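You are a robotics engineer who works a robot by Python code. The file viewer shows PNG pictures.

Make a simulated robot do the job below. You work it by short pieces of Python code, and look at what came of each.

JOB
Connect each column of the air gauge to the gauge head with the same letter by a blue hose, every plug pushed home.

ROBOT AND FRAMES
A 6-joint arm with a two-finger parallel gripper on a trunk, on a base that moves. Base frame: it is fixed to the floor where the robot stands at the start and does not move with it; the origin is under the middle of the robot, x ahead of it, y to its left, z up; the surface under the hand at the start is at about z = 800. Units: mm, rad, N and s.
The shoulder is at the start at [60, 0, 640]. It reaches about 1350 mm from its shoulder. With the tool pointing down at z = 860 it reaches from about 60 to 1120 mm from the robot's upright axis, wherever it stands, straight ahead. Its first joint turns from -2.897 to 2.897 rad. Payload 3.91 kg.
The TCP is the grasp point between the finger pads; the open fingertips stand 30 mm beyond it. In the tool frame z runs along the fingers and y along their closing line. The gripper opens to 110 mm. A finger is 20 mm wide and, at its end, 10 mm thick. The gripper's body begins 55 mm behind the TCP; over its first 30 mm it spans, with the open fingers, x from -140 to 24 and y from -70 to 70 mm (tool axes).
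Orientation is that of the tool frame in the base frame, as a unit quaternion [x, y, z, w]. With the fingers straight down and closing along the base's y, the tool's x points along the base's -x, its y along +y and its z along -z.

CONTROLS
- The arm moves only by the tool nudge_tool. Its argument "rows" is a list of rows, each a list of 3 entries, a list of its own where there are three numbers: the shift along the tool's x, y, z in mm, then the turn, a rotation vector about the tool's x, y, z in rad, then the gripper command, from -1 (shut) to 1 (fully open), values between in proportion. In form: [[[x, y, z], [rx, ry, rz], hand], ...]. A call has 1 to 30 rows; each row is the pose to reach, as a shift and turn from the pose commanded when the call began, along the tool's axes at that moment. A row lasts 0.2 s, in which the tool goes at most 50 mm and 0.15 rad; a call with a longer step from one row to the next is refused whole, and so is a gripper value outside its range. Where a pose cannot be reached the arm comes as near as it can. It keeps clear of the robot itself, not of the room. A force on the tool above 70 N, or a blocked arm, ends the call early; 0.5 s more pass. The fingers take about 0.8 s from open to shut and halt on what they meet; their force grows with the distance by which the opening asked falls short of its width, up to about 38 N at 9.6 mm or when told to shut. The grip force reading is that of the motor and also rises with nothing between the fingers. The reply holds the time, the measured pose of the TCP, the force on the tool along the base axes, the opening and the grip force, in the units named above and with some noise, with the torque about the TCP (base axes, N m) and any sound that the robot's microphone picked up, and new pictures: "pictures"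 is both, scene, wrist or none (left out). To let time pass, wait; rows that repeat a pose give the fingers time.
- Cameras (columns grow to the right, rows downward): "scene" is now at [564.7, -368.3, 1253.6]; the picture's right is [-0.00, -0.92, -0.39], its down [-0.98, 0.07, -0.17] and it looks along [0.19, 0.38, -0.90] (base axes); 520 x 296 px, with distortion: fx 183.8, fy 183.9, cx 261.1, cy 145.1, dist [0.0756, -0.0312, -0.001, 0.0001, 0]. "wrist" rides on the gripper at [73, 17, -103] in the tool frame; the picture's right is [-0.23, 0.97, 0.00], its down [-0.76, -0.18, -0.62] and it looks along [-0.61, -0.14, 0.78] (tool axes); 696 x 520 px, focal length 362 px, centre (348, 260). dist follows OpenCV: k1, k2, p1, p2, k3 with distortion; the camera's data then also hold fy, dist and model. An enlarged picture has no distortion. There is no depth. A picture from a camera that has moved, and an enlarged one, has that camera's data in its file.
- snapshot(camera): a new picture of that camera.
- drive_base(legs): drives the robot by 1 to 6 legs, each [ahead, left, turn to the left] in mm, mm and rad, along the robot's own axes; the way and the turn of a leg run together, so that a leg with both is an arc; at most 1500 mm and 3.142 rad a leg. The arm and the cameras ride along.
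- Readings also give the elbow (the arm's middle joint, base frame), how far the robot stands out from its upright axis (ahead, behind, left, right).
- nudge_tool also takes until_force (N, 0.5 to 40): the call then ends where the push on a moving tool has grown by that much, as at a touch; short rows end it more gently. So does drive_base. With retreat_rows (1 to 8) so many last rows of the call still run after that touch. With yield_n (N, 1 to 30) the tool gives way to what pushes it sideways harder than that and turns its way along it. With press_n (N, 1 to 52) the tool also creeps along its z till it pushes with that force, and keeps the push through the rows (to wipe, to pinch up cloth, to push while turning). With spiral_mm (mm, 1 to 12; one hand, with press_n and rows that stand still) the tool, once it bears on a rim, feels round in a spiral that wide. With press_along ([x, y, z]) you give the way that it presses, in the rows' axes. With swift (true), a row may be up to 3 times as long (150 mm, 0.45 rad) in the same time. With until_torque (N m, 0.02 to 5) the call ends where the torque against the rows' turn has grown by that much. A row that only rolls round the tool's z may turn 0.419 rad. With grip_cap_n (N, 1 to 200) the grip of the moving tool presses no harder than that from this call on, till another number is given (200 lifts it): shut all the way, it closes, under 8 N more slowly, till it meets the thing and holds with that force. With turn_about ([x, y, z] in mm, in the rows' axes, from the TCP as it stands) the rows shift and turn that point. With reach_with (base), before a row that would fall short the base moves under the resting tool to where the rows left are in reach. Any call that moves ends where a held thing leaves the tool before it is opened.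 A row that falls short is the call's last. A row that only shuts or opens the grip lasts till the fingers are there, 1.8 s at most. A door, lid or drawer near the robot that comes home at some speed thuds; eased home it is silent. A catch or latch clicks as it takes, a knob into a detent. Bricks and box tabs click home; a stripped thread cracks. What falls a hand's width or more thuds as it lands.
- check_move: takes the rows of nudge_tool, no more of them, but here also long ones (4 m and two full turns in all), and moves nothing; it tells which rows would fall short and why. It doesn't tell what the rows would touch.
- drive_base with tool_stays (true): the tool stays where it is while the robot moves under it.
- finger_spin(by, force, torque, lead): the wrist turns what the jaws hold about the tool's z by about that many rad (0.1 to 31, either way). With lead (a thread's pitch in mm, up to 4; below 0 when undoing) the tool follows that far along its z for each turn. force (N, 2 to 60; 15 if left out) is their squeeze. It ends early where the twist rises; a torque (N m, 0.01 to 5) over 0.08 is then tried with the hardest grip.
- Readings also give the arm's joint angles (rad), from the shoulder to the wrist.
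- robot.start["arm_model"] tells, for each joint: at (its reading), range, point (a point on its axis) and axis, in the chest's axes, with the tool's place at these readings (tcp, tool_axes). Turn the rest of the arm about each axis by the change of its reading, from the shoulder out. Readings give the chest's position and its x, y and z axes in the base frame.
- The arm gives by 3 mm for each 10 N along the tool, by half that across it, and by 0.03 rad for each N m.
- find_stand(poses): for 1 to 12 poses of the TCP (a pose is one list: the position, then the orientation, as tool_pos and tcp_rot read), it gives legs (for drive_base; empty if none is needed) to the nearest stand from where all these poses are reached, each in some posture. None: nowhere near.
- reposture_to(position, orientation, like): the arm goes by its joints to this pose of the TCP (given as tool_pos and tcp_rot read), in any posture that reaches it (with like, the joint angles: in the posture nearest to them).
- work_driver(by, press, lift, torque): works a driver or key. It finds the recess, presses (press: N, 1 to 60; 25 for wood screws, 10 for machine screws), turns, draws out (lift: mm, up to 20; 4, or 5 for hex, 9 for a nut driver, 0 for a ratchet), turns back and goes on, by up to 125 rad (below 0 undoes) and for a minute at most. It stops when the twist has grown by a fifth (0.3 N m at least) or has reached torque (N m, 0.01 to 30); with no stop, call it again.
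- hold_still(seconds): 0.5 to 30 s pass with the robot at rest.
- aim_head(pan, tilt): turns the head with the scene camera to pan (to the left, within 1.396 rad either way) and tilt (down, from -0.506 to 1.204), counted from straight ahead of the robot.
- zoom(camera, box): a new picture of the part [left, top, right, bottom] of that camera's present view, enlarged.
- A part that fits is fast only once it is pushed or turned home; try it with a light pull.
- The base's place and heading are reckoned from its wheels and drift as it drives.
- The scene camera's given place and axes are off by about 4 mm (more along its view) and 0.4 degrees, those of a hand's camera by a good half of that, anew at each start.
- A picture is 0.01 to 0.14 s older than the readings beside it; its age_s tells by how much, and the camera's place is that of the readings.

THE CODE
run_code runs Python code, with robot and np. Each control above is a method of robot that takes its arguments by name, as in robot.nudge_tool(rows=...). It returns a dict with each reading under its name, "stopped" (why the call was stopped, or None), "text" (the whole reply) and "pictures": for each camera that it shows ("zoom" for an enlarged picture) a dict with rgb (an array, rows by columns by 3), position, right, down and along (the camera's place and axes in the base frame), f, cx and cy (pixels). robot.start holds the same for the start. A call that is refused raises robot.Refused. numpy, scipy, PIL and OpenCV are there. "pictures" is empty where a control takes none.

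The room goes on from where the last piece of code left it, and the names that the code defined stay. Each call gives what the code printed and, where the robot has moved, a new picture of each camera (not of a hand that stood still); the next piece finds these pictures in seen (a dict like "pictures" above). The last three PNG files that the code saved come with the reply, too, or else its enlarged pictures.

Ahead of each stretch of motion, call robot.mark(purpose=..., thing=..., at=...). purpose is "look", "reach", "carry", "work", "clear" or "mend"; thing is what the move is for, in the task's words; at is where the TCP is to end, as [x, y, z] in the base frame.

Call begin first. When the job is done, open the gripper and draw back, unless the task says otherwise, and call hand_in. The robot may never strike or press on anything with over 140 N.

Request:
begin()

```text
The code runs in /workdir/runs/start0.
t: 0.0
tool_pos: [437.5, -401.5, 1201.8]
tcp_rot: [0.0, 1.0, 0.0, 0.0]
wrist_force: [0.2, 0.5, 0.8]
wrist_torque: [0.02, 0.02, 0.03]
grip_width: 109.8
grasp_force: 0.0
joint angles: [0.817, -0.031, 0.0, 1.363, 0.002, 1.81, -0.817]
elbow: [76.3, -18.3, 1234.5]
robot x, y, heading: [0.2, -2.3, 0.0]
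stands out: [580.0, 305.0, 305.0, 471.0]
chest position: [61.2, -1.0, 639.0]
chest axes: [[1.0, 0.0, -0.0022], [0.0, 1.0, 0.0013], [0.0022, -0.0013, 1.0]]
head pan, tilt: [0.401, -0.188]
at 0 s; pictures: scene, wrist
```

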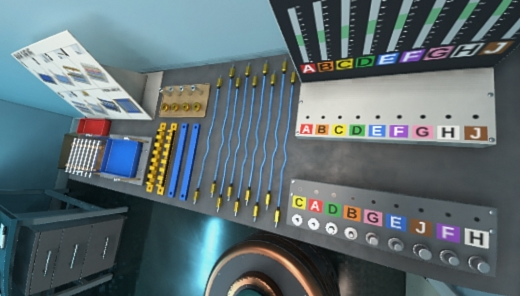

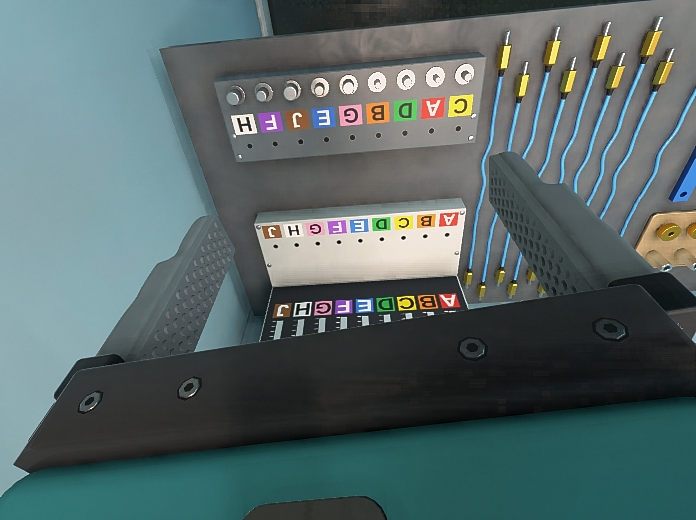

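```python
print(robot.start.keys())
for k,v in robot.start.items():
    if k!='pictures': print(k, v)
for k,p in robot.start['pictures'].items():
    print(k,{a:b for a,b in p.items() if a!='rgb'})
r=robot.zoom(camera='scene',box=[170,40,320,240])
print({a:b for a,b in r['pictures']['zoom'].items() if a!='rgb'})
r=robot.zoom(camera='scene',box=[280,60,520,200])
r=robot.zoom(camera='scene',box=[280,160,520,296])
```

```text
dict_keys(['stopped', 'text', 't', 'tool_pos', 'tcp_rot', 'wrist_force', 'wrist_torque', 'grip_width', 'grasp_force', 'joint angles', 'elbow', 'robot x, y, heading', 'stands out', 'chest position', 'chest axes', 'head pan, tilt', 'pictures', 'arm_model'])
stopped None
text t: 0.0
tool_pos: [437.5, -401.5, 1201.8]
tcp_rot: [0.0, 1.0, 0.0, 0.0]
wrist_force: [0.2, 0.5, 0.8]
wrist_torque: [0.02, 0.02, 0.03]
grip_width: 109.8
grasp_force: 0.0
joint angles: [0.817, -0.031, 0.0, 1.363, 0.002, 1.81, -0.817]
elbow: [76.3, -18.3, 1234.5]
robot x, y, heading: [0.2, -2.3, 0.0]
stands out: [580.0, 305.0, 305.0, 471.0]
chest position: [61.2, -1.0, 639.0]
chest axes: [[1.0, 0.0, -0.0022], [0.0, 1.0, 0.0013], [0.0022, -0.0013, 1.0]]
head pan, tilt: [0.401, -0.188]
t 0.0
tool_pos [437.5, -401.5, 1201.8]
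tcp_rot [0.0, 1.0, 0.0, 0.0]
wrist_force [0.2, 0.5, 0.8]
wrist_torque [0.02, 0.02, 0.03]
grip_width 109.8
grasp_force 0.0
joint angles [0.817, -0.031, 0.0, 1.363, 0.002, 1.81, -0.817]
elbow [76.3, -18.3, 1234.5]
robot x, y, heading [0.2, -2.3, 0.0]
stands out [580.0, 305.0, 305.0, 471.0]
chest position [61.2, -1.0, 639.0]
chest axes [[1.0, 0.0, -0.0022], [0.0, 1.0, 0.0013], [0.0022, -0.0013, 1.0]]
head pan, tilt [0.401, -0.188]
arm_model {'at': [0.81734, -0.03159, 0.0, 1.36275, 0.0014, 1.80921, -0.81664], 'range': [[-2.86234, 2.86234], [-1.46608, 2.05949], [0.0, 0.0], [0.03491, 2.56563], [-2.86234, 2.86234], [-2.00713, 2.00713], [-3.00197, 3.00197]], 'point': [[-1.1, 0.7, -149.3], [-1.4, 0.9, 0.7], [-5.7, 5.2, 178.4], [16.1, -18.4, 594.7], [124.7, -134.3, 681.6], [371.9, -397.8, 770.8], [372.1, -397.9, 700.8]], 'axis': [[0.0022, -0.0013, -1.0], [0.7293, 0.6842, 0.0007], [0.0, 0.0, 0.0], [0.7293, 0.6842, 0.0007], [0.6641, -0.7081, 0.2398], [0.7291, 0.6844, 0.002], [0.004, -0.0014, -1.0]], 'slides': [False, False, False, False, False, False, False], 'tcp': [372.7, -398.1, 565.8], 'tool_axes': [[-1.0, 0.0003, -0.004], [0.0004, 1.0, -0.0014], [0.004, -0.0014, -1.0]]}
scene {'position': array([ 564.7, -368.3, 1253.6]), 'right': array([-5.000e-04, -9.202e-01, -3.915e-01]), 'down': array([-0.9824,  0.0736, -0.1717]), 'along': array([ 0.1868,  0.3845, -0.904 ]), 'f': 183.8, 'cx': 261.1, 'cy': 145.1, 'fy': 183.9, 'dist': array([ 0.0756, -0.0312, -0.001 ,  0.0001,  0.    ]), 'model': 'radial', 'age_s': 0.038}
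wrist {'position': array([ 365. , -385. , 1307.3]), 'right': array([0.2273, 0.9739, 0.0011]), 'down': array([ 0.761 , -0.1783,  0.6238]), 'along': array([ 0.6077, -0.1409, -0.7816]), 'f': 361.5, 'cx': 348.0, 'cy': 260.0, 'age_s': 0.047}
{'position': array([ 564.7, -368.3, 1253.6]), 'right': array([-5.000e-04, -9.202e-01, -3.915e-01]), 'down': array([-0.9824,  0.0736, -0.1717]), 'along': array([ 0.1868,  0.3845, -0.904 ]), 'f': 277.0, 'cx': 283.4, 'cy': 154.6, 'age_s': 0.038}
at 0 s; pictures: 002_zoom.png, 003_zoom.png, 004_zoom.png
```

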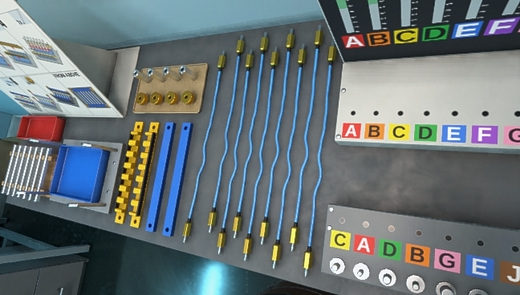

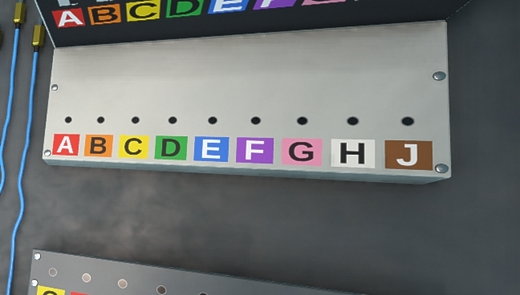

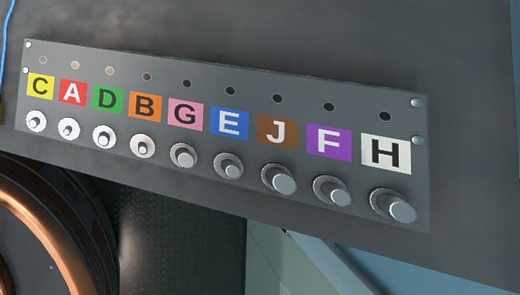

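```python
import cv2, pickle
from PIL import Image, ImageDraw
from scipy.spatial.transform import Rotation as Rot
def Z(cam,box):
    return robot.zoom(camera=cam,box=[float(b) for b in box])['pictures']['zoom']
def ray(p,u,v):
    x=(u-p['cx'])/p['f']; y=(v-p['cy'])/p.get('fy',p['f'])
    if 'dist' in p:
        xy=cv2.undistortPoints(np.array([[[x,y]]],float),np.eye(3),np.array(p['dist'],float))[0,0]; x,y=xy
    d=np.array(p['along'])+x*np.array(p['right'])+y*np.array(p['down'])
    return np.array(p['position'],float),d/np.linalg.norm(d)
def onz(p,u,v,z):
    o,d=ray(p,u,v); return o+d*(z-o[2])/d[2]
def proj(p,X):
    q=np.array(X,float)-p['position']
    c=np.array([q@p['right'],q@p['down'],q@p['along']])
    x,y=c[0]/c[2],c[1]/c[2]
    if 'dist' in p:
        k1,k2,p1,p2,k3=p['dist']; r2=x*x+y*y; k=1+k1*r2+k2*r2*r2+k3*r2**3
        x,y=x*k+2*p1*x*y+p2*(r2+2*x*x), y*k+p1*(r2+2*y*y)+2*p2*x*y
    return np.array([p['cx']+p['f']*x,p['cy']+p.get('fy',p['f'])*y])
def tri(obs):
    A=np.zeros((3,3));b=np.zeros(3);rs=[]
    for p,u,v in obs:
        o,d=ray(p,u,v);M=np.eye(3)-np.outer(d,d);A+=M;b+=M@o;rs.append((o,M))
    X=np.linalg.solve(A,b)
    return X,[float(np.linalg.norm(M@(X-o))) for o,M in rs]
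def save(p,name,s=1):
    im=Image.fromarray(p['rgb'] if isinstance(p,dict) else p)
    if s!=1: im=im.resize((int(im.width*s),int(im.height*s)),Image.LANCZOS)
    im.save(name)
np.set_printoptions(precision=2,suppress=True,linewidth=160)
S0=robot.start['pictures']['scene'];W0=robot.start['pictures']['wrist']
w1=Z('wrist',[480,10,690,130]); save(w1,'a.png')
w2=Z('wrist',[205,40,495,180]); save(w2,'b.png')
w3=Z('wrist',[240,190,480,340]); save(w3,'c.png')
for w in (w1,w2,w3): print({a:b for a,b in w.items() if a!='rgb'})
```

```text
{'position': array([ 365. , -385. , 1307.3]), 'right': array([0.23, 0.97, 0.  ]), 'down': array([ 0.76, -0.18,  0.62]), 'along': array([ 0.61, -0.14, -0.78]), 'f': 1198.1, 'cx': -437.5, 'cy': 861.7, 'age_s': 0.047}
{'position': array([ 365. , -385. , 1307.3]), 'right': array([0.23, 0.97, 0.  ]), 'down': array([ 0.76, -0.18,  0.62]), 'along': array([ 0.61, -0.14, -0.78]), 'f': 867.6, 'cx': 343.2, 'cy': 620.0, 'age_s': 0.047}
{'position': array([ 365. , -385. , 1307.3]), 'right': array([0.23, 0.97, 0.  ]), 'down': array([ 0.76, -0.18,  0.62]), 'along': array([ 0.61, -0.14, -0.78]), 'f': 1048.4, 'cx': 313.2, 'cy': 245.5, 'age_s': 0.047}
at 0 s; pictures: a.png, b.png, c.png
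```

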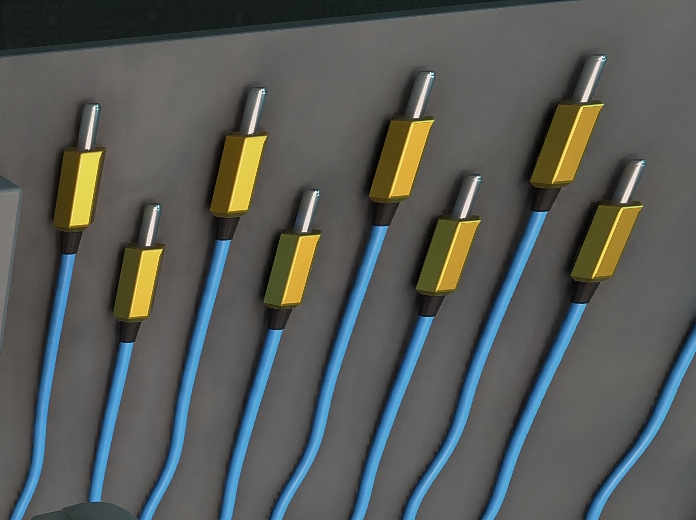

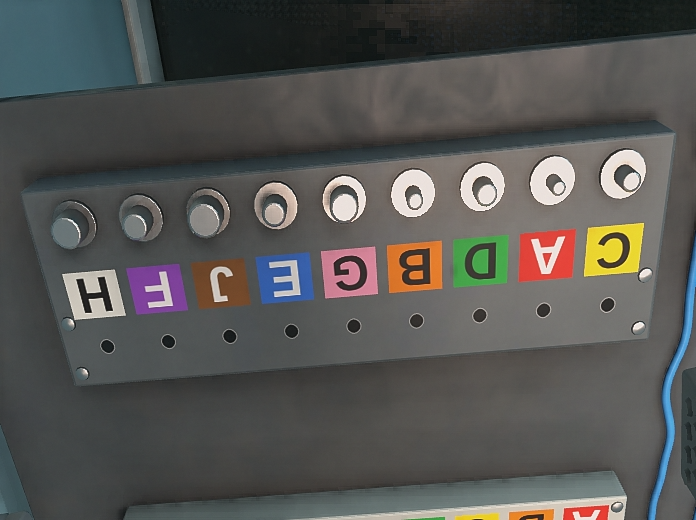

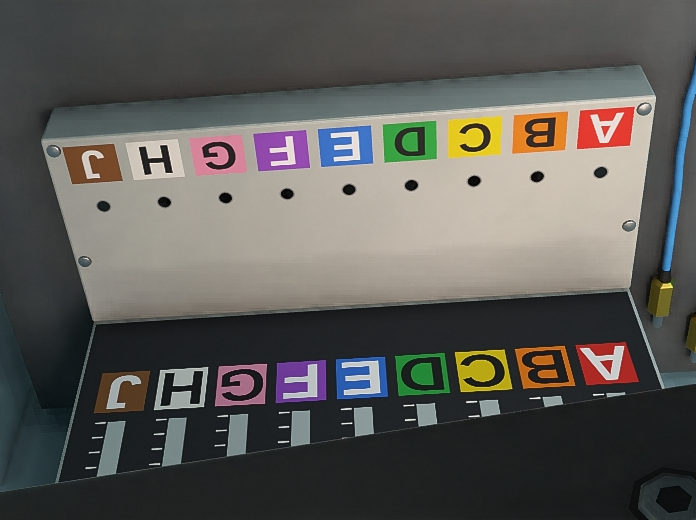

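```python
s1=Z('scene',[285,100,400,165]); s2=Z('scene',[390,100,505,165]); s3=Z('scene',[280,175,395,240]); s4=Z('scene',[385,185,510,255])
im=np.vstack([np.hstack([s1['rgb'],s2['rgb']]),np.hstack([s3['rgb'],s4['rgb']])]); save(im,'a.png')
print(s1['rgb'].shape)
s5=Z('scene',[205,50,305,106]); s6=Z('scene',[185,178,290,232])
save(np.vstack([s5['rgb'],s6['rgb']]),'b.png',2)
save(S0,'c.png',2)
```

```text
(295, 520, 3)
at 0 s; pictures: a.png, b.png, c.png
```

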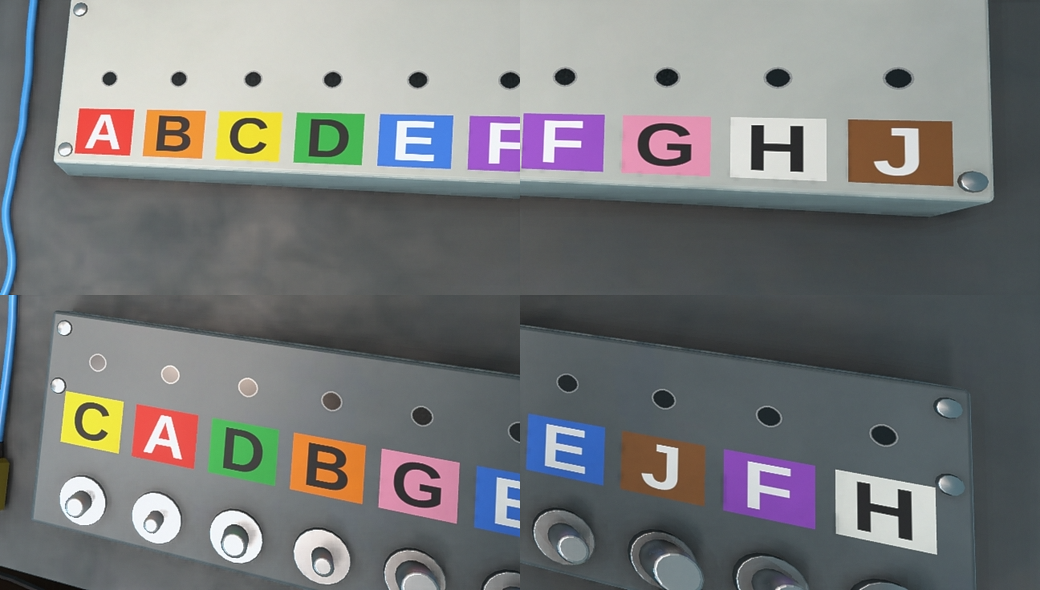

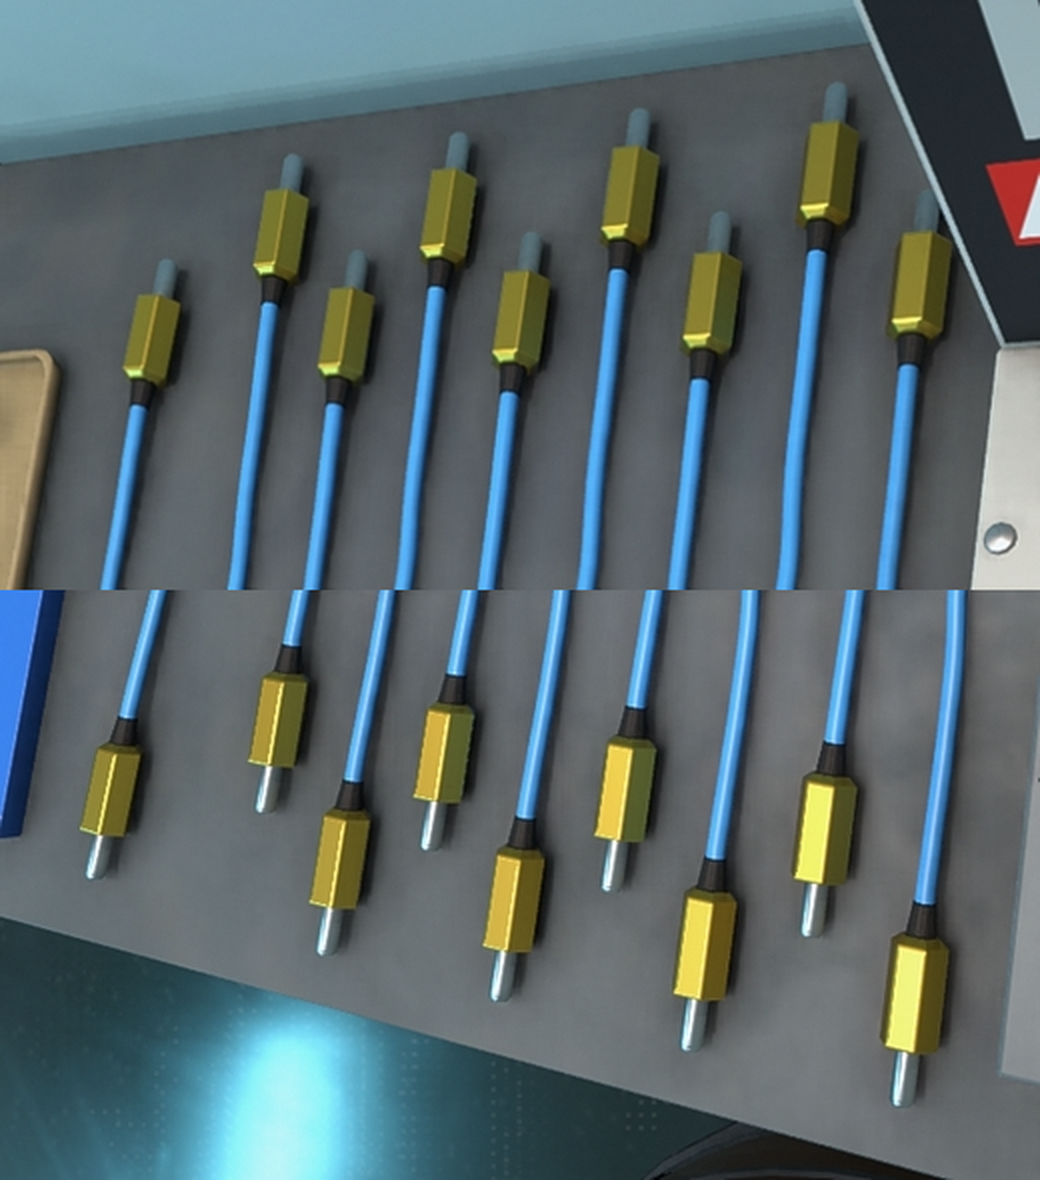

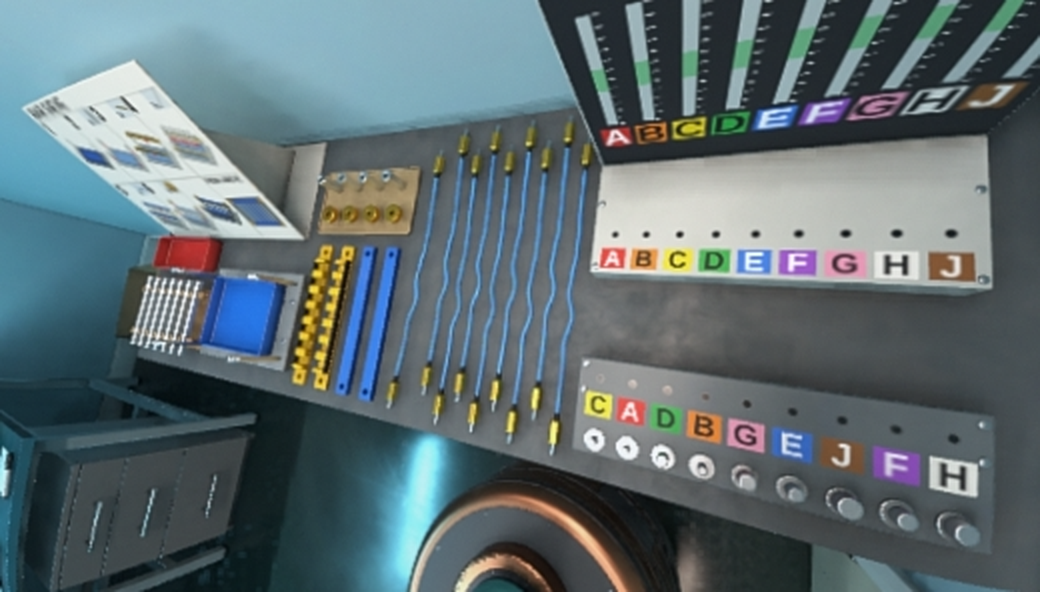

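```python
L='ABCDEFGHJ'
gs={'A':(s1,109.5,78.5),'B':(s1,178.5,79),'C':(s1,253,79.3),'D':(s1,332.5,79.5),'E':(s1,418,80),'F':(s2,45,76.5),'G':(s2,147,77),'H':(s2,257.5,77.5),'J':(s2,378.5,78)}
gw={'A':(600.5,172.5),'B':(537,176.7),'C':(474,181),'D':(411.3,185.3),'E':(349,189.5),'F':(287,193.7),'G':(225.5,198),'H':(164.3,202),'J':(103.5,206)}
hs={'C':(s3,97.5,67.5),'A':(s3,170,79.5),'D':(s3,248,92.3),'B':(s3,331.5,106),'G':(s3,422,121),'E':(s4,47,88),'J':(s4,143.5,104),'F':(s4,248.5,121.3),'H':(s4,363.5,140.3)}
hw={'C':(607.5,305),'A':(543.3,310.3),'D':(479.7,315.7),'B':(416.5,321),'G':(353.7,326),'E':(291.5,331.3),'J':(229.7,336.5),'F':(168.3,341.5),'H':(107.5,346.5)}
G={};H={}
for k in L:
    G[k],e=tri([gs[k],(w3,*gw[k])]);print('G',k,G[k],np.round(e,1))
for k in hs:
    H[k],e=tri([hs[k],(w2,*hw[k])]);print('H',k,H[k],np.round(e,1))
# plugs near ends: tip end, body front, body back
ns=[((902,1103),(910,1052),(921,938)),((812,935),(818,883),(831,775)),((690,1048),(698,998),(710,890)),((611,889),(618,840),(631,738)),((501,999),(508,950),(521,849)),((431,849),(437,801),(451,705)),((327,952),(333,908),(348,810)),((265,811),(271,766),(285,673)),((95,877),(102,835),(120,745))]
nw=[((92,102),(86,150),(73,228)),((152,203),(146,247),(132,319)),((258,87),(248,135),(229,215)),((311,188),(303,233),(283,306)),((428,70),(415,119),(388,201)),((473,174),(461,219),(434,293)),((599,54),(583,103),(549,186)),((638,158),(623,205),(591,280))]
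for i in range(8):
    print(i,[ (tri([(s6,a[0]/2,(a[1]-590)/2),(w1,*b)])[0].round(1)) for a,b in zip(ns[i],nw[i])])
fs=[((929,192),(926,233),(913,335)),((836,83),(835,124),(822,220)),((721,212),(718,252),(706,350)),((640,109),(637,147),(623,240)),((533,232),(529,271),(514,364)),((459,132),(455,169),(441,259)),((358,251),(353,287),(340,376)),((294,155),(289,190),(274,277)),((168,259),(161,295),(145,381))]
for i in range(9):
    print(i,[onz(s5,a[0]/2,a[1]/2,807).round(1) for a in fs[i]],[onz(s6,a[0]/2,(a[1]-590)/2,807).round(1) for a in ns[i]])
```

```text
G A [ 699.1  -310.59  860.69] [0.5 0.5]
G B [ 694.77 -342.27  860.03] [0.1 0.1]
G C [ 690.56 -374.18  859.26] [0.2 0.2]
G D [ 686.54 -406.21  858.12] [0.5 0.5]
G E [ 682.37 -438.4   857.07] [0.8 0.8]
G F [ 678.58 -470.94  855.4 ] [1.1 1.1]
G G [ 674.39 -503.49  854.37] [1.3 1.3]
G H [ 670.3  -536.37  852.89] [1.5 1.5]
G J [ 666.05 -569.43  851.73] [1.6 1.6]
H C [ 546.13 -286.26  851.62] [1. 1.]
H A [ 541.45 -318.71  851.27] [0.6 0.6]
H D [ 536.81 -351.23  850.97] [0.4 0.4]
H B [ 532.19 -383.75  850.43] [0.1 0.1]
H G [ 527.45 -416.46  849.71] [0.2 0.2]
H E [ 522.79 -449.15  849.18] [0.5 0.5]
H J [ 518.04 -482.01  848.78] [0.7 0.7]
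H F [ 513.29 -515.02  848.07] [0.9 0.9]
H H [ 508.51 -548.05  847.54] [1. 1.]
0 [array([ 458.8, -219.3,  817.6]), array([ 471.8, -223.4,  824.5]), array([ 496.8, -226. ,  822.1])]
1 [array([ 495.5, -197.6,  819.6]), array([ 508.4, -201.2,  825.3]), array([ 533.4, -204.1,  823.8])]
2 [array([ 466.9, -164.6,  818.8]), array([ 479.8, -169. ,  824.3]), array([ 505. , -171.6,  822.5])]
3 [array([ 503.4, -142.4,  819.3]), array([ 516.2, -146.8,  825.6]), array([ 541.2, -149.7,  824.3])]
4 [array([ 474.6, -110. ,  819.3]), array([ 487.7, -114.4,  824.3]), array([ 512.7, -117.8,  823.7])]
5 [array([511.2, -88.6, 820.8]), array([524.1, -92.7, 825.7]), array([548.8, -96. , 824.8])]
6 [array([482.8, -54.8, 818.9]), array([495.3, -60.4, 825.1]), array([520.6, -63.1, 823.1])]
7 [array([519.1, -33. , 820. ]), array([531.8, -38.7, 826.5]), array([556.9, -41.1, 824.8])]
0 [array([ 857.2, -275. ,  807. ]), array([ 846. , -273.8,  807. ]), array([ 818.6, -269.5,  807. ])] [array([ 456.4, -217.5,  807. ]), array([ 468.1, -219.7,  807. ]), array([ 494.5, -223. ,  807. ])]
1 [array([ 895.1, -251.4,  807. ]), array([ 883.2, -250.8,  807. ]), array([ 856.4, -246.6,  807. ])] [array([ 493.6, -194.6,  807. ]), array([ 506.1, -196.3,  807. ]), array([ 532.3, -200. ,  807. ])]
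2 [array([ 865.7, -218.9,  807. ]), array([ 854.2, -217.8,  807. ]), array([ 826.5, -214.1,  807. ])] [array([ 464.4, -161.4,  807. ]), array([ 476.5, -163.5,  807. ]), array([ 502.9, -166.8,  807. ])]
3 [array([ 902.9, -195.8,  807. ]), array([ 891.5, -194.8,  807. ]), array([ 864.4, -190.5,  807. ])] [array([ 501.8, -138.4,  807. ]), array([ 514.2, -140.3,  807. ]), array([ 540.3, -143.8,  807. ])]
4 [array([ 873.5, -163.4,  807. ]), array([ 861.8, -162.3,  807. ]), array([ 834.6, -157.8,  807. ])] [array([ 472.3, -106.2,  807. ]), array([ 484.8, -108. ,  807. ]), array([ 510.7, -111.2,  807. ])]
5 [array([ 911. , -139.8,  807. ]), array([ 899.5, -138.7,  807. ]), array([ 872.1, -134.6,  807. ])] [array([509.6, -83.1, 807. ]), array([522.3, -84.5, 807. ]), array([548.1, -88.1, 807. ])]
6 [array([ 881.2, -107.3,  807. ]), array([ 870.1, -105.9,  807. ]), array([ 842.7, -102.3,  807. ])] [array([480.7, -50.3, 807. ]), array([492.5, -51.7, 807. ]), array([519. , -55.4, 807. ])]
7 [array([918.4, -84.4, 807. ]), array([907.1, -83.1, 807. ]), array([879.6, -78.8, 807. ])] [array([517.8, -27.1, 807. ]), array([530.3, -28.5, 807. ]), array([556.4, -31.9, 807. ])]
8 [array([894.7, -40.4, 807. ]), array([883.1, -38.4, 807. ]), array([855.6, -33.9, 807. ])] [array([496.8,  33.2, 807. ]), array([508.9,  31.6, 807. ]), array([535. ,  26.9, 807. ])]
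at 0 s; pictures: none, as the robot has not moved
```

```python
robot.mark(purpose='look',thing='the fingers and the hoses',at=[437.5,-401.5,1201.8])
r=robot.aim_head(pan=0.0,tilt=0.7)
print(r['text'])
S1=r['pictures']['scene'];print({a:b for a,b in S1.items() if a!='rgb'})
save(S1,'a.png',2)
```

```text
t: 1.5
tool_pos: [437.7, -401.7, 1201.5]
tcp_rot: [0.0, 1.0, 0.0, -0.001]
wrist_force: [-0.3, 0.2, 0.0]
wrist_torque: [0.0, -0.02, -0.03]
grip_width: 109.8
grasp_force: 0.1
joint angles: [0.817, -0.031, 0.0, 1.363, 0.002, 1.81, -0.817]
elbow: [76.3, -18.3, 1234.5]
robot x, y, heading: [0.2, -2.3, 0.0]
stands out: [549.0, 305.0, 305.0, 472.0]
chest position: [61.2, -1.0, 639.0]
chest axes: [[1.0, 0.0, -0.0022], [0.0, 1.0, 0.0013], [0.0022, -0.0013, 1.0]]
head pan, tilt: [0.08, 0.52]
cut short: leg 1
{'position': array([ 499.6, -394.3, 1240. ]), 'right': array([-0.  , -1.  , -0.08]), 'down': array([-0.87, -0.04,  0.5 ]), 'along': array([-0.5 ,  0.07, -0.86]), 'f': 183.8, 'cx': 261.1, 'cy': 145.1, 'fy': 183.9, 'dist': array([ 0.08, -0.03, -0.  ,  0.  ,  0.  ]), 'model': 'radial', 'age_s': 0.035}
at 1 s; pictures: scene, wrist, a.png
```

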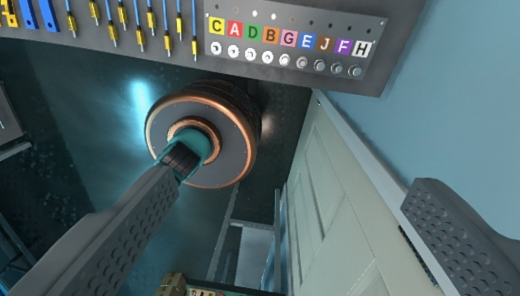

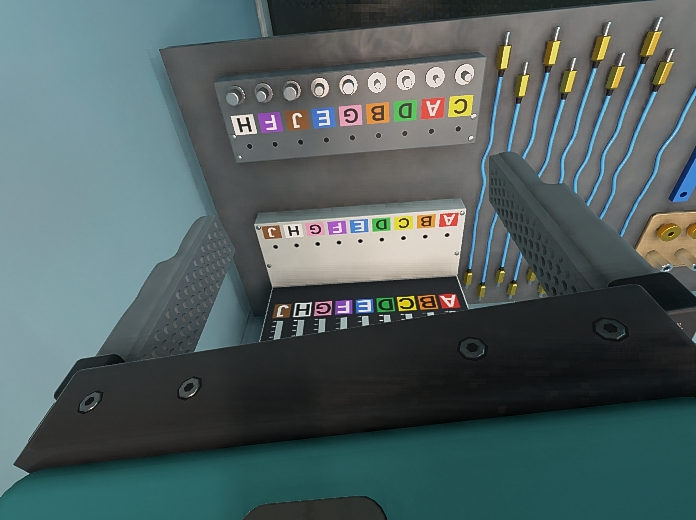

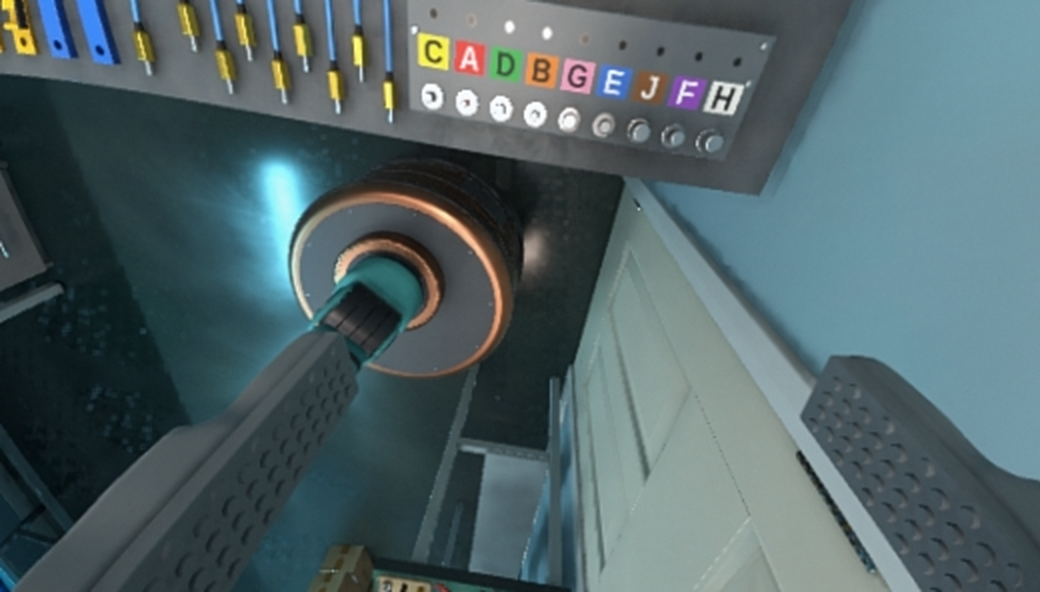

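```python
print(r['stopped'])
def toolframe(p,r):
    R=Rot.from_quat(r['tcp_rot']).as_matrix();t=np.array(r['tool_pos'])
    return R.T@(p['position']-t),R.T@p['right'],R.T@p['down'],R.T@p['along']
print(toolframe(S0,robot.start));print(toolframe(S1,r));print(toolframe(W0,robot.start))
t1=Z('scene',[200,0,300,57]);t2=Z('scene',[290,10,400,85])
save(np.vstack([t1['rgb'],t2['rgb']]),'a.png',2)
f1=Z('scene',[90,155,210,240]);f2=Z('scene',[380,165,500,240])
save(np.vstack([f1['rgb'],f2['rgb']]),'b.png',2)
f3=Z('wrist',[470,140,610,250]);f4=Z('wrist',[130,200,270,310])
save(np.hstack([f3['rgb'],f4['rgb']]),'c.png')
print(toolframe(f3,r))
```

```text
None
(array([-127.2,   33.2,  -51.8]), array([ 0.  , -0.92,  0.39]), array([0.98, 0.07, 0.17]), array([-0.19,  0.38,  0.9 ]))
(array([-61.82,   7.4 , -38.62]), array([ 0.  , -1.  ,  0.08]), array([ 0.87, -0.04, -0.5 ]), array([0.5 , 0.07, 0.86]))
(array([  72.5,   16.5, -105.5]), array([-0.23,  0.97, -0.  ]), array([-0.76, -0.18, -0.62]), array([-0.61, -0.14,  0.78]))
(array([  72.61,   16.4 , -105.35]), array([-0.23,  0.97, -0.  ]), array([-0.76, -0.18, -0.62]), array([-0.61, -0.14,  0.78]))
at 1 s; pictures: a.png, b.png, c.png
```

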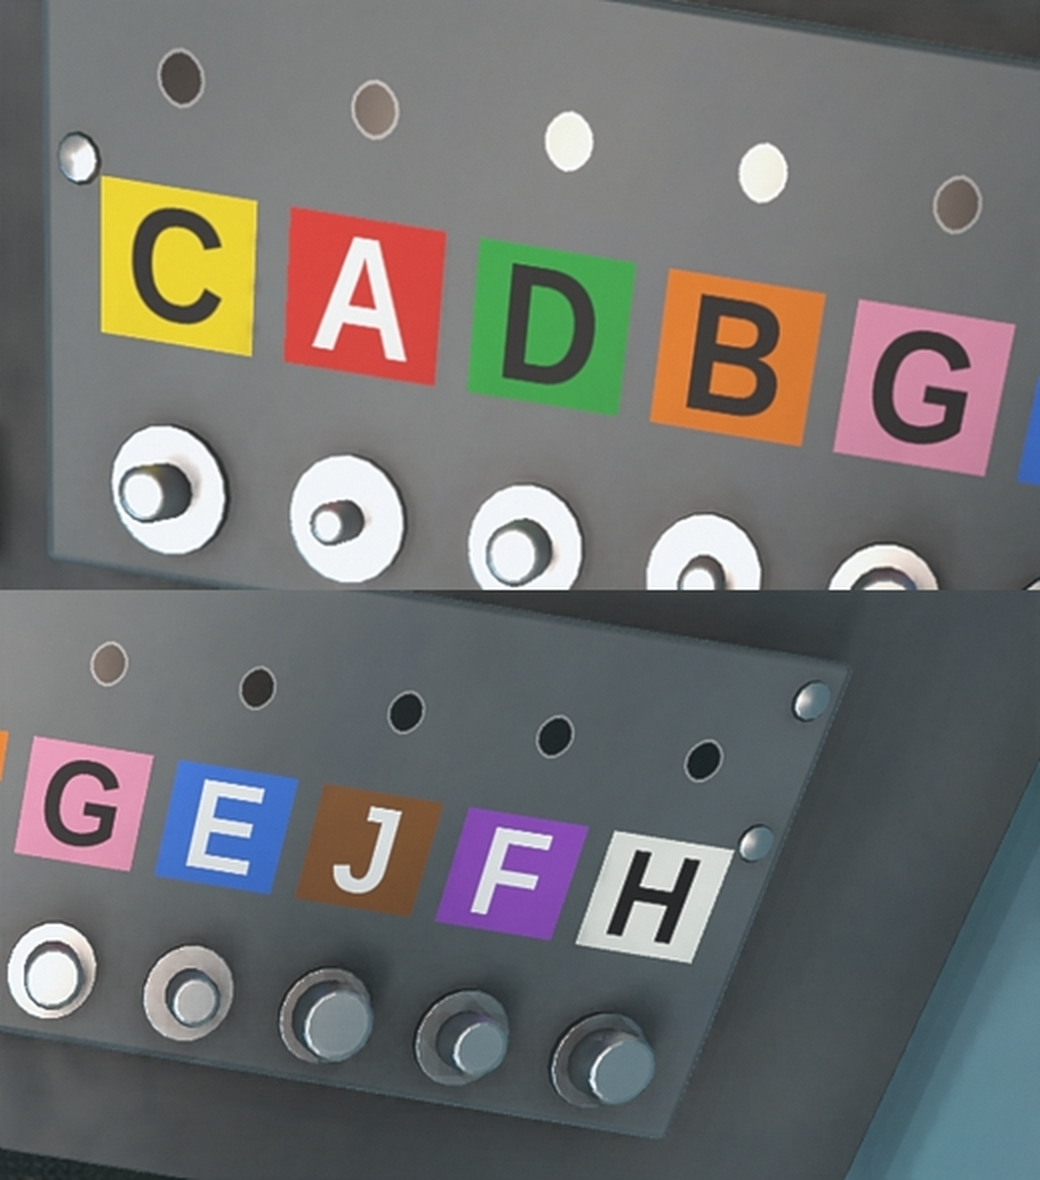

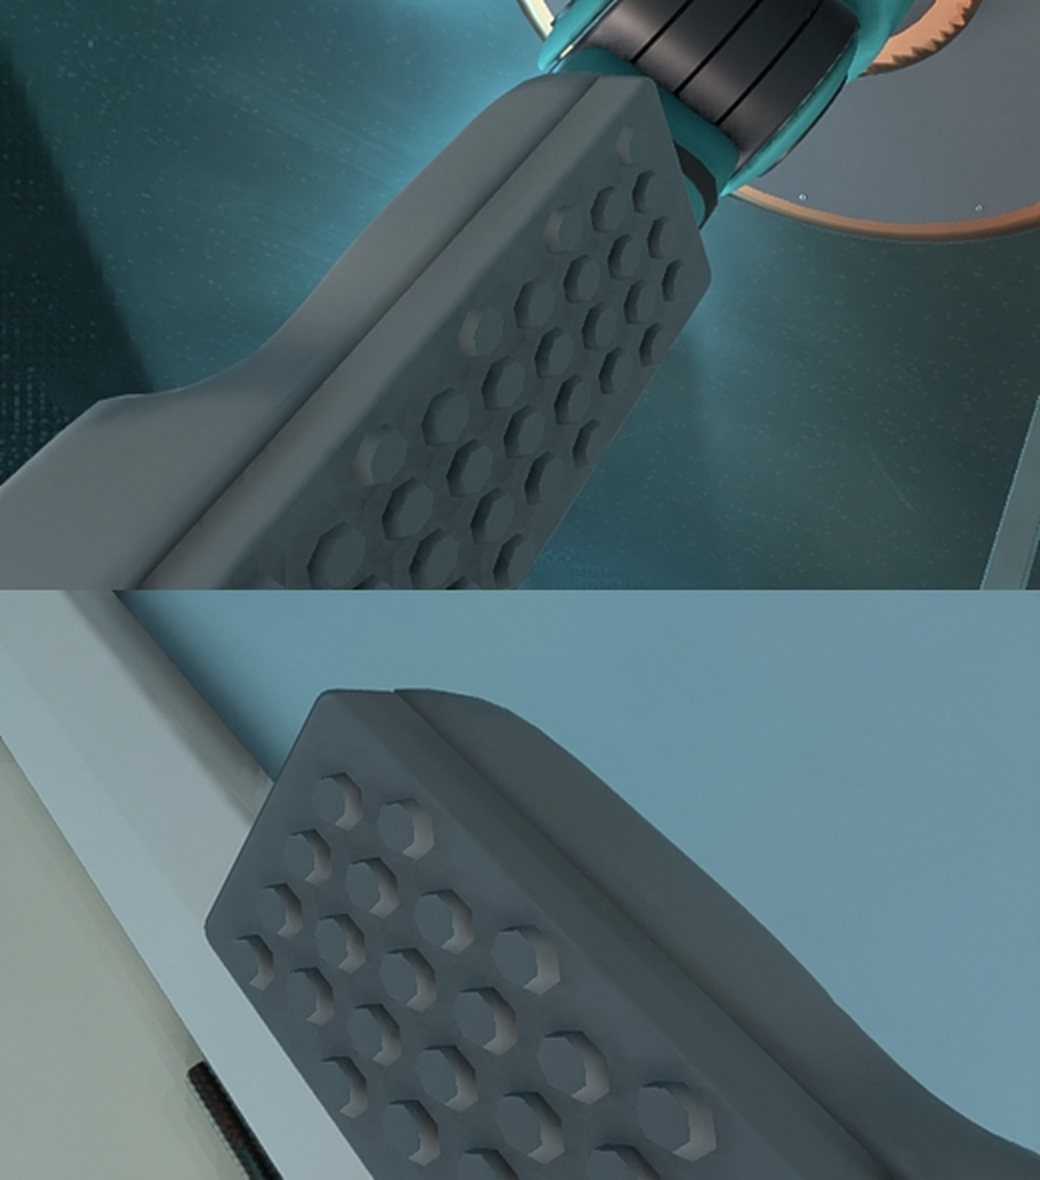

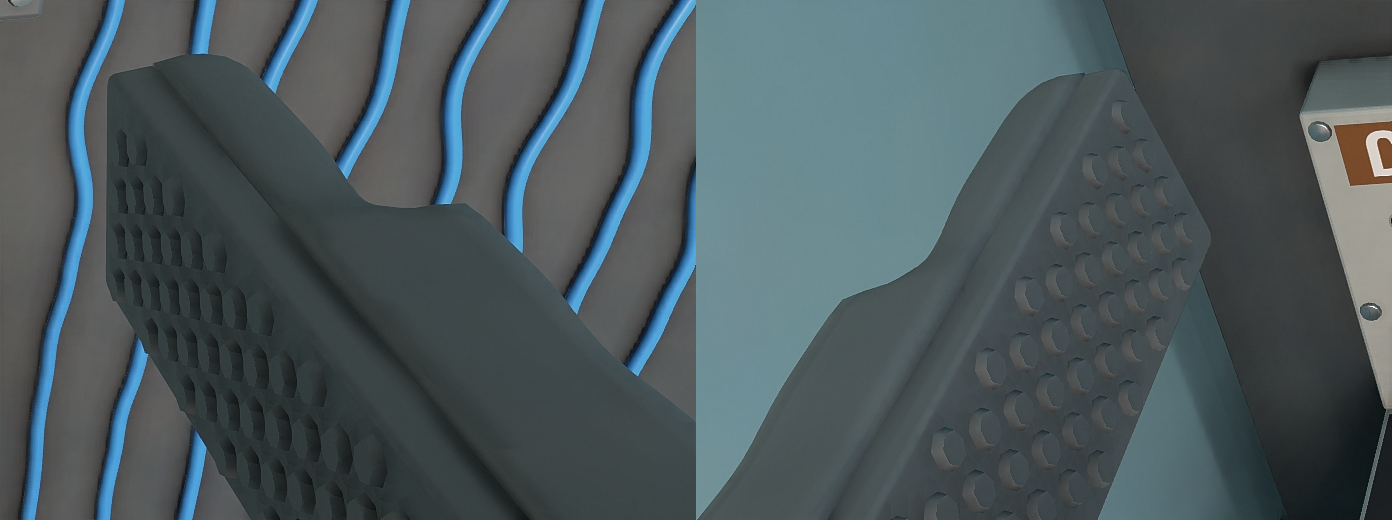

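```python
from scipy.optimize import least_squares
r1=r
R0=Rot.from_quat(r1['tcp_rot']).as_matrix();T0=np.array(r1['tool_pos'])
def corr(p,e):
    q=dict(p);M=np.array([p['right'],p['down'],p['along']],float).T
    U,_,Vt=np.linalg.svd(M);M=U@Vt
    q['position']=np.array(p['position'])+M@e[:3];M2=M@Rot.from_rotvec(e[3:]).as_matrix()
    q['right'],q['down'],q['along']=M2.T;return q
OBS=[] # (name, cam, pic, u, v, sigma)
def ob(n,c,p,u,v,s=0.7): OBS.append((n,c,{k:x for k,x in p.items() if k!='rgb'},u,v,s))
for k in L:
    ob('G'+k,'s',*gs[k]);ob('G'+k,'w',w3,*gw[k]);ob('H'+k,'s',*hs[k]);ob('H'+k,'w',w2,*hw[k])
for k,(u,v) in dict(C=(181,77),A=(375,109),D=(569,141),B=(763,172.5),G=(957.5,204)).items(): ob('H'+k,'s',t1,(u-.5)/2,(v-.5)/2)
for k,(u,v) in dict(G=(109,663.5),E=(258,687.5),J=(406.5,711.5),F=(555.5,736),H=(703.5,760.5)).items(): ob('H'+k,'s',t2,(u-.5)/2,(v-590.5)/2)
ob('fLm','s',f1,324,39,3);ob('fLp','s',f1,355.5,140,3);ob('fLp','w',f3,109,76,3);ob('fLm','w',f3,107,285,3)
ob('fRm','s',f2,161.5,50.5,3);ob('fRp','s',f2,102.5,171,3);ob('fRp','w',f4,428,71,3);ob('fRm','w',f4,515,238,3)
HO='CADBGEJFH'
def model(x):
    P={}
    g=x[12:17];h=x[17:22]
    for i,k in enumerate(L): P['G'+k]=g[:3]+(i-4)*g[4]*np.array([np.sin(g[3]),-np.cos(g[3]),0])
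    for i,k in enumerate(HO): P['H'+k]=h[:3]+(i-4)*h[4]*np.array([np.sin(h[3]),-np.cos(h[3]),0])
    c=x[22:25];w=x[25]
    for n,sy in (('L',1),('R',-1)):
        for m,sx in (('p',1),('m',-1)): P['f'+n+m]=T0+R0@(c+[sx*w,sy*55,0])
    return P
def res(x):
    P=model(x);out=[]
    for n,c,p,u,v,s in OBS:
        out+=list((proj(corr(p,x[:6] if c=='s' else x[6:12]),P[n])-[u,v])/s)
    out+=list(x[:3]/[3,3,5])+list(x[3:6]/0.006)+list(x[6:9]/[2,2,3])+list(x[9:12]/0.0035)+list((x[22:25]-[0,0,30])/2.5)
    return np.array(out)
x0=np.r_[np.zeros(12),682,-438,857,-0.13,32.5,527,-416,849,-0.14,32.5,0,0,30,9]
sol=least_squares(res,x0,x_scale=np.r_[1,1,1,.002,.002,.002,1,1,1,.002,.002,.002,1,1,1,.002,.1,1,1,1,.002,.1,1,1,1,1]);X=sol.x
print(np.round(X,4).tolist());print(np.sqrt(np.mean(sol.fun**2)))
print(np.sqrt(np.diag(np.linalg.inv(sol.jac.T@sol.jac))).round(3).tolist())
print(sol.fun.round(1))
```

```text
[1.4339, -0.226, -2.3798, 0.0027, -0.0046, 0.0045, 0.2111, -3.212, 3.8587, 0.0031, -0.0021, 0.0003, 686.962, -440.8752, 842.4572, -0.147, 33.4019, 526.6368, -417.1249, 842.119, -0.1472, 33.4207, -0.8248, 0.7114, 28.7662, 9.4302]
0.3030635734372039
[1.332, 0.899, 0.551, 0.003, 0.001, 0.001, 1.213, 0.78, 0.993, 0.003, 0.001, 0.001, 1.79, 1.436, 3.143, 0.001, 0.21, 1.381, 1.41, 2.71, 0.001, 0.18, 0.959, 1.321, 0.672, 0.124]
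[-0.2  0.1 -0.2 -0.2  0.1 -0.1 -0.1  0.1  0.3 -0.2 -0.1 -0.   0.   0.1 -0.1 -0.2 -0.2 -0.2 -0.2 -0.   0.1 -0.  -0.1  0.  -0.2 -0.  -0.1 -0.1 -0.2 -0.  -0.1
 -0.1 -0.2 -0.3 -0.1  0.   0.3  0.1  0.1 -0.1 -0.2  0.3  0.   0.   0.1 -0.   0.3 -0.   0.1  0.2  0.  -0.1 -0.2 -0.   0.1  0.1  0.5  0.1  0.1  0.1 -0.1 -0.1
  0.2  0.1 -0.2  0.1  0.1  0.3  0.1 -0.1  0.1 -0.1 -0.2  0.2 -0.1 -0.  -0.  -0.3  0.1 -0.2  0.  -0.   0.2 -0.  -0.1  0.2 -0.   0.3 -0.2  0.2  0.4 -0.   0.3
 -0.1 -0.1 -0.2  0.1  0.5  0.1 -0.2  0.3 -0.  -0.3  0.2 -0.5 -0.3  0.4 -0.2  0.5 -0.1 -0.5  0.5 -0.8  0.8  0.1 -1.6  1.3  0.9 -0.6  0.1 -0.3  0.3 -0.5]
at 1 s; pictures: none, as the robot has not moved
```

```python
ES=X[:6].copy();EW=X[6:12].copy()
cs=lambda p:corr(p,ES)
cw=lambda p:corr(p,EW)
yaw=-0.147
U=np.array([np.cos(yaw),np.sin(yaw),0]);V=np.array([-np.sin(yaw),np.cos(yaw),0]);K=np.array([0,0,1.])
uvz=lambda P:np.array([P@U,P@V,P[2]])
xyz=lambda u,v,z:u*U+v*V+z*K
P=model(X)
for k in L: print(k,uvz(P['G'+k]),uvz(P['H'+k]))
for i in range(8):
    print(i,[uvz(tri([(cs(s6),a[0]/2,(a[1]-590)/2),(cw(w1),*b)])[0]).round(1) for a,b in zip(ns[i],nw[i])])
zt=842.3
print('gauge top corners',[uvz(onz(cw(w3),u,v,zt)).round(1) for u,v in [(42,141),(655,94),(631,289),(94,322)]])
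print('head top corners',[uvz(onz(cw(w2),u,v,zt)).round(1) for u,v in [(23,191),(675,131),(646,338),(76,385)]])
def vert(p,u,v,Pxy):
    o,d=ray(p,u,v);t=((Pxy[:2]-o[:2])@d[:2])/(d[:2]@d[:2]);return o+t*d
print('gauge foot',vert(cw(w3),641,65,onz(cw(w3),655,94,zt)),vert(cw(w3),52,110,onz(cw(w3),42,141,zt)))
print('pin tops',[uvz(tri([(cs(t2),a/2,(b-590)/2),(cw(w2),c,d)])[0]).round(1) for a,b,c,d in [(620,1071,66,232),(479,1045,137,223),(337,1022,204,219),(196,998,275,211),(53,977,345,206)]])
print('table edge',[uvz(onz(cw(W0),u,v,800)).round(1) for u,v in [(160,49),(400,23),(640,0),(250,312)]])
print('table back',[uvz(onz(cs(S0),u,v,800)).round(1) for u,v in [(165,71),(285,54)]])
for i in range(9):
    print(i,[uvz(onz(cs(s5),a[0]/2,a[1]/2,z)).round(1) for a,z in zip(fs[i],(809,813,813))],[uvz(onz(cs(s6),a[0]/2,(a[1]-590)/2,z)).round(1) for a,z in zip(ns[i],(809,813,813))])
```

```text
A [ 744.13 -201.89  842.46] [ 582.07 -235.23  842.12]
B [ 744.13 -235.29  842.46] [ 582.06 -302.07  842.12]
C [ 744.13 -268.7   842.46] [ 582.08 -201.81  842.12]
D [ 744.13 -302.1   842.46] [ 582.06 -268.65  842.12]
E [ 744.13 -335.5   842.46] [ 582.05 -368.91  842.12]
F [ 744.13 -368.9   842.46] [ 582.04 -435.75  842.12]
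G [ 744.13 -402.3   842.46] [ 582.05 -335.49  842.12]
H [ 744.13 -435.71  842.46] [ 582.03 -469.17  842.12]
J [ 744.13 -469.11  842.46] [ 582.04 -402.33  842.12]
0 [array([ 484.6, -148. ,  810.9]), array([ 498.1, -150.1,  817.5]), array([ 523.6, -148.8,  814. ])]
1 [array([ 518.2, -120.4,  811.6]), array([ 531.6, -122. ,  816.8]), array([ 557.3, -120.8,  814.1])]
2 [array([484.8, -91.9, 811.8]), array([498.3, -94.2, 816.9]), array([523.9, -92.7, 814.2])]
3 [array([518.2, -63.7, 811. ]), array([531.6, -66. , 816.8]), array([557.2, -64.7, 814.5])]
4 [array([484.6, -35.8, 812. ]), array([498.3, -38.1, 816.6]), array([523.9, -37.4, 815.2])]
5 [array([518.2,  -8.2, 812.4]), array([531.7, -10.3, 816.8]), array([557.1,  -9.4, 815.1])]
6 [array([484.8,  20.9, 811.5]), array([498.1,  17.4, 817.4]), array([523.9,  18.9, 814.5])]
7 [array([518.1,  48.9, 811.6]), array([531.7,  45.3, 817.6]), array([557.4,  47.3, 815.1])]
gauge top corners [array([ 700.2, -492.3,  842.3]), array([ 698.4, -178.6,  842.3]), array([ 828.3, -177.2,  842.3]), array([ 827.9, -492.5,  842.3])]
head top corners [array([ 502.7, -490.7,  842.3]), array([ 503. , -178.8,  842.3]), array([ 601.5, -179.3,  842.3]), array([ 602. , -492.2,  842.3])]
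gauge foot [ 664.65 -278.75  812.6 ] [ 620.04 -590.16  811.92]
pin tops [array([ 518.9, -469.6,  859.3]), array([ 519. , -436.5,  854.9]), array([ 519.2, -402.9,  857. ]), array([ 519.2, -369.2,  854.6]), array([ 519. , -335.3,  857.8])]
table edge [array([ 470. , -560.5,  800. ]), array([ 467.7, -270.7,  800. ]), array([468.5,  -0.8, 800. ]), array([ 930.4, -567.3,  800. ])]
table back [array([936.3, 364.8, 800. ]), array([ 940.3, -111.9,  800. ])]
0 [array([ 889.4, -147.3,  809. ]), array([ 875.7, -149. ,  813. ]), array([ 848.2, -148.6,  813. ])] [array([ 484.1, -147.5,  809. ]), array([ 497.1, -149.2,  813. ]), array([ 523.4, -148.7,  813. ])]
1 [array([ 923.7, -118.5,  809. ]), array([ 909.1, -121.1,  813. ]), array([ 882.2, -120.8,  813. ])] [array([ 517.6, -119.4,  809. ]), array([ 530.9, -120.8,  813. ]), array([ 557.2, -120.7,  813. ])]
2 [array([890. , -90.4, 809. ]), array([876. , -92.7, 813. ]), array([848.3, -92.9, 813. ])] [array([483.9, -90.6, 809. ]), array([497.3, -92.7, 813. ]), array([523.7, -92.2, 813. ])]
3 [array([923.7, -62.1, 809. ]), array([909.5, -64.8, 813. ]), array([882.3, -64.4, 813. ])] [array([517.7, -62.4, 809. ]), array([531. , -64.5, 813. ]), array([557.1, -64.2, 813. ])]
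4 [array([890. , -34.1, 809. ]), array([875.8, -36.9, 813. ]), array([848.5, -36.4, 813. ])] [array([483.8, -34.6, 809. ]), array([497.5, -36.8, 813. ]), array([523.5, -36.4, 813. ])]
5 [array([924. ,  -5.2, 809. ]), array([909.7,  -8.3, 813. ]), array([882.2,  -8.1, 813. ])] [array([517.5,  -6.2, 809. ]), array([531. ,  -8.3, 813. ]), array([556.9,  -8.2, 813. ])]
6 [array([889.8,  22.9, 809. ]), array([876.2,  19.9, 813. ]), array([848.8,  19.6, 813. ])] [array([484.1,  22.2, 809. ]), array([497. ,  19.8, 813. ]), array([523.6,  19.9, 813. ])]
7 [array([923.6,  51. , 809. ]), array([909.5,  47.8, 813. ]), array([881.9,  48.1, 813. ])] [array([517.5,  50.7, 809. ]), array([530.9,  48.1, 813. ]), array([557.1,  48.5, 813. ])]
8 [array([893.9,  91.5, 809. ]), array([879.7,  88.5, 813. ]), array([852.,  89., 813.])] [array([488.1, 107.9, 809. ]), array([501.3, 104.5, 813. ]), array([527.7, 103.5, 813. ])]
at 1 s; pictures: none, as the robot has not moved
```

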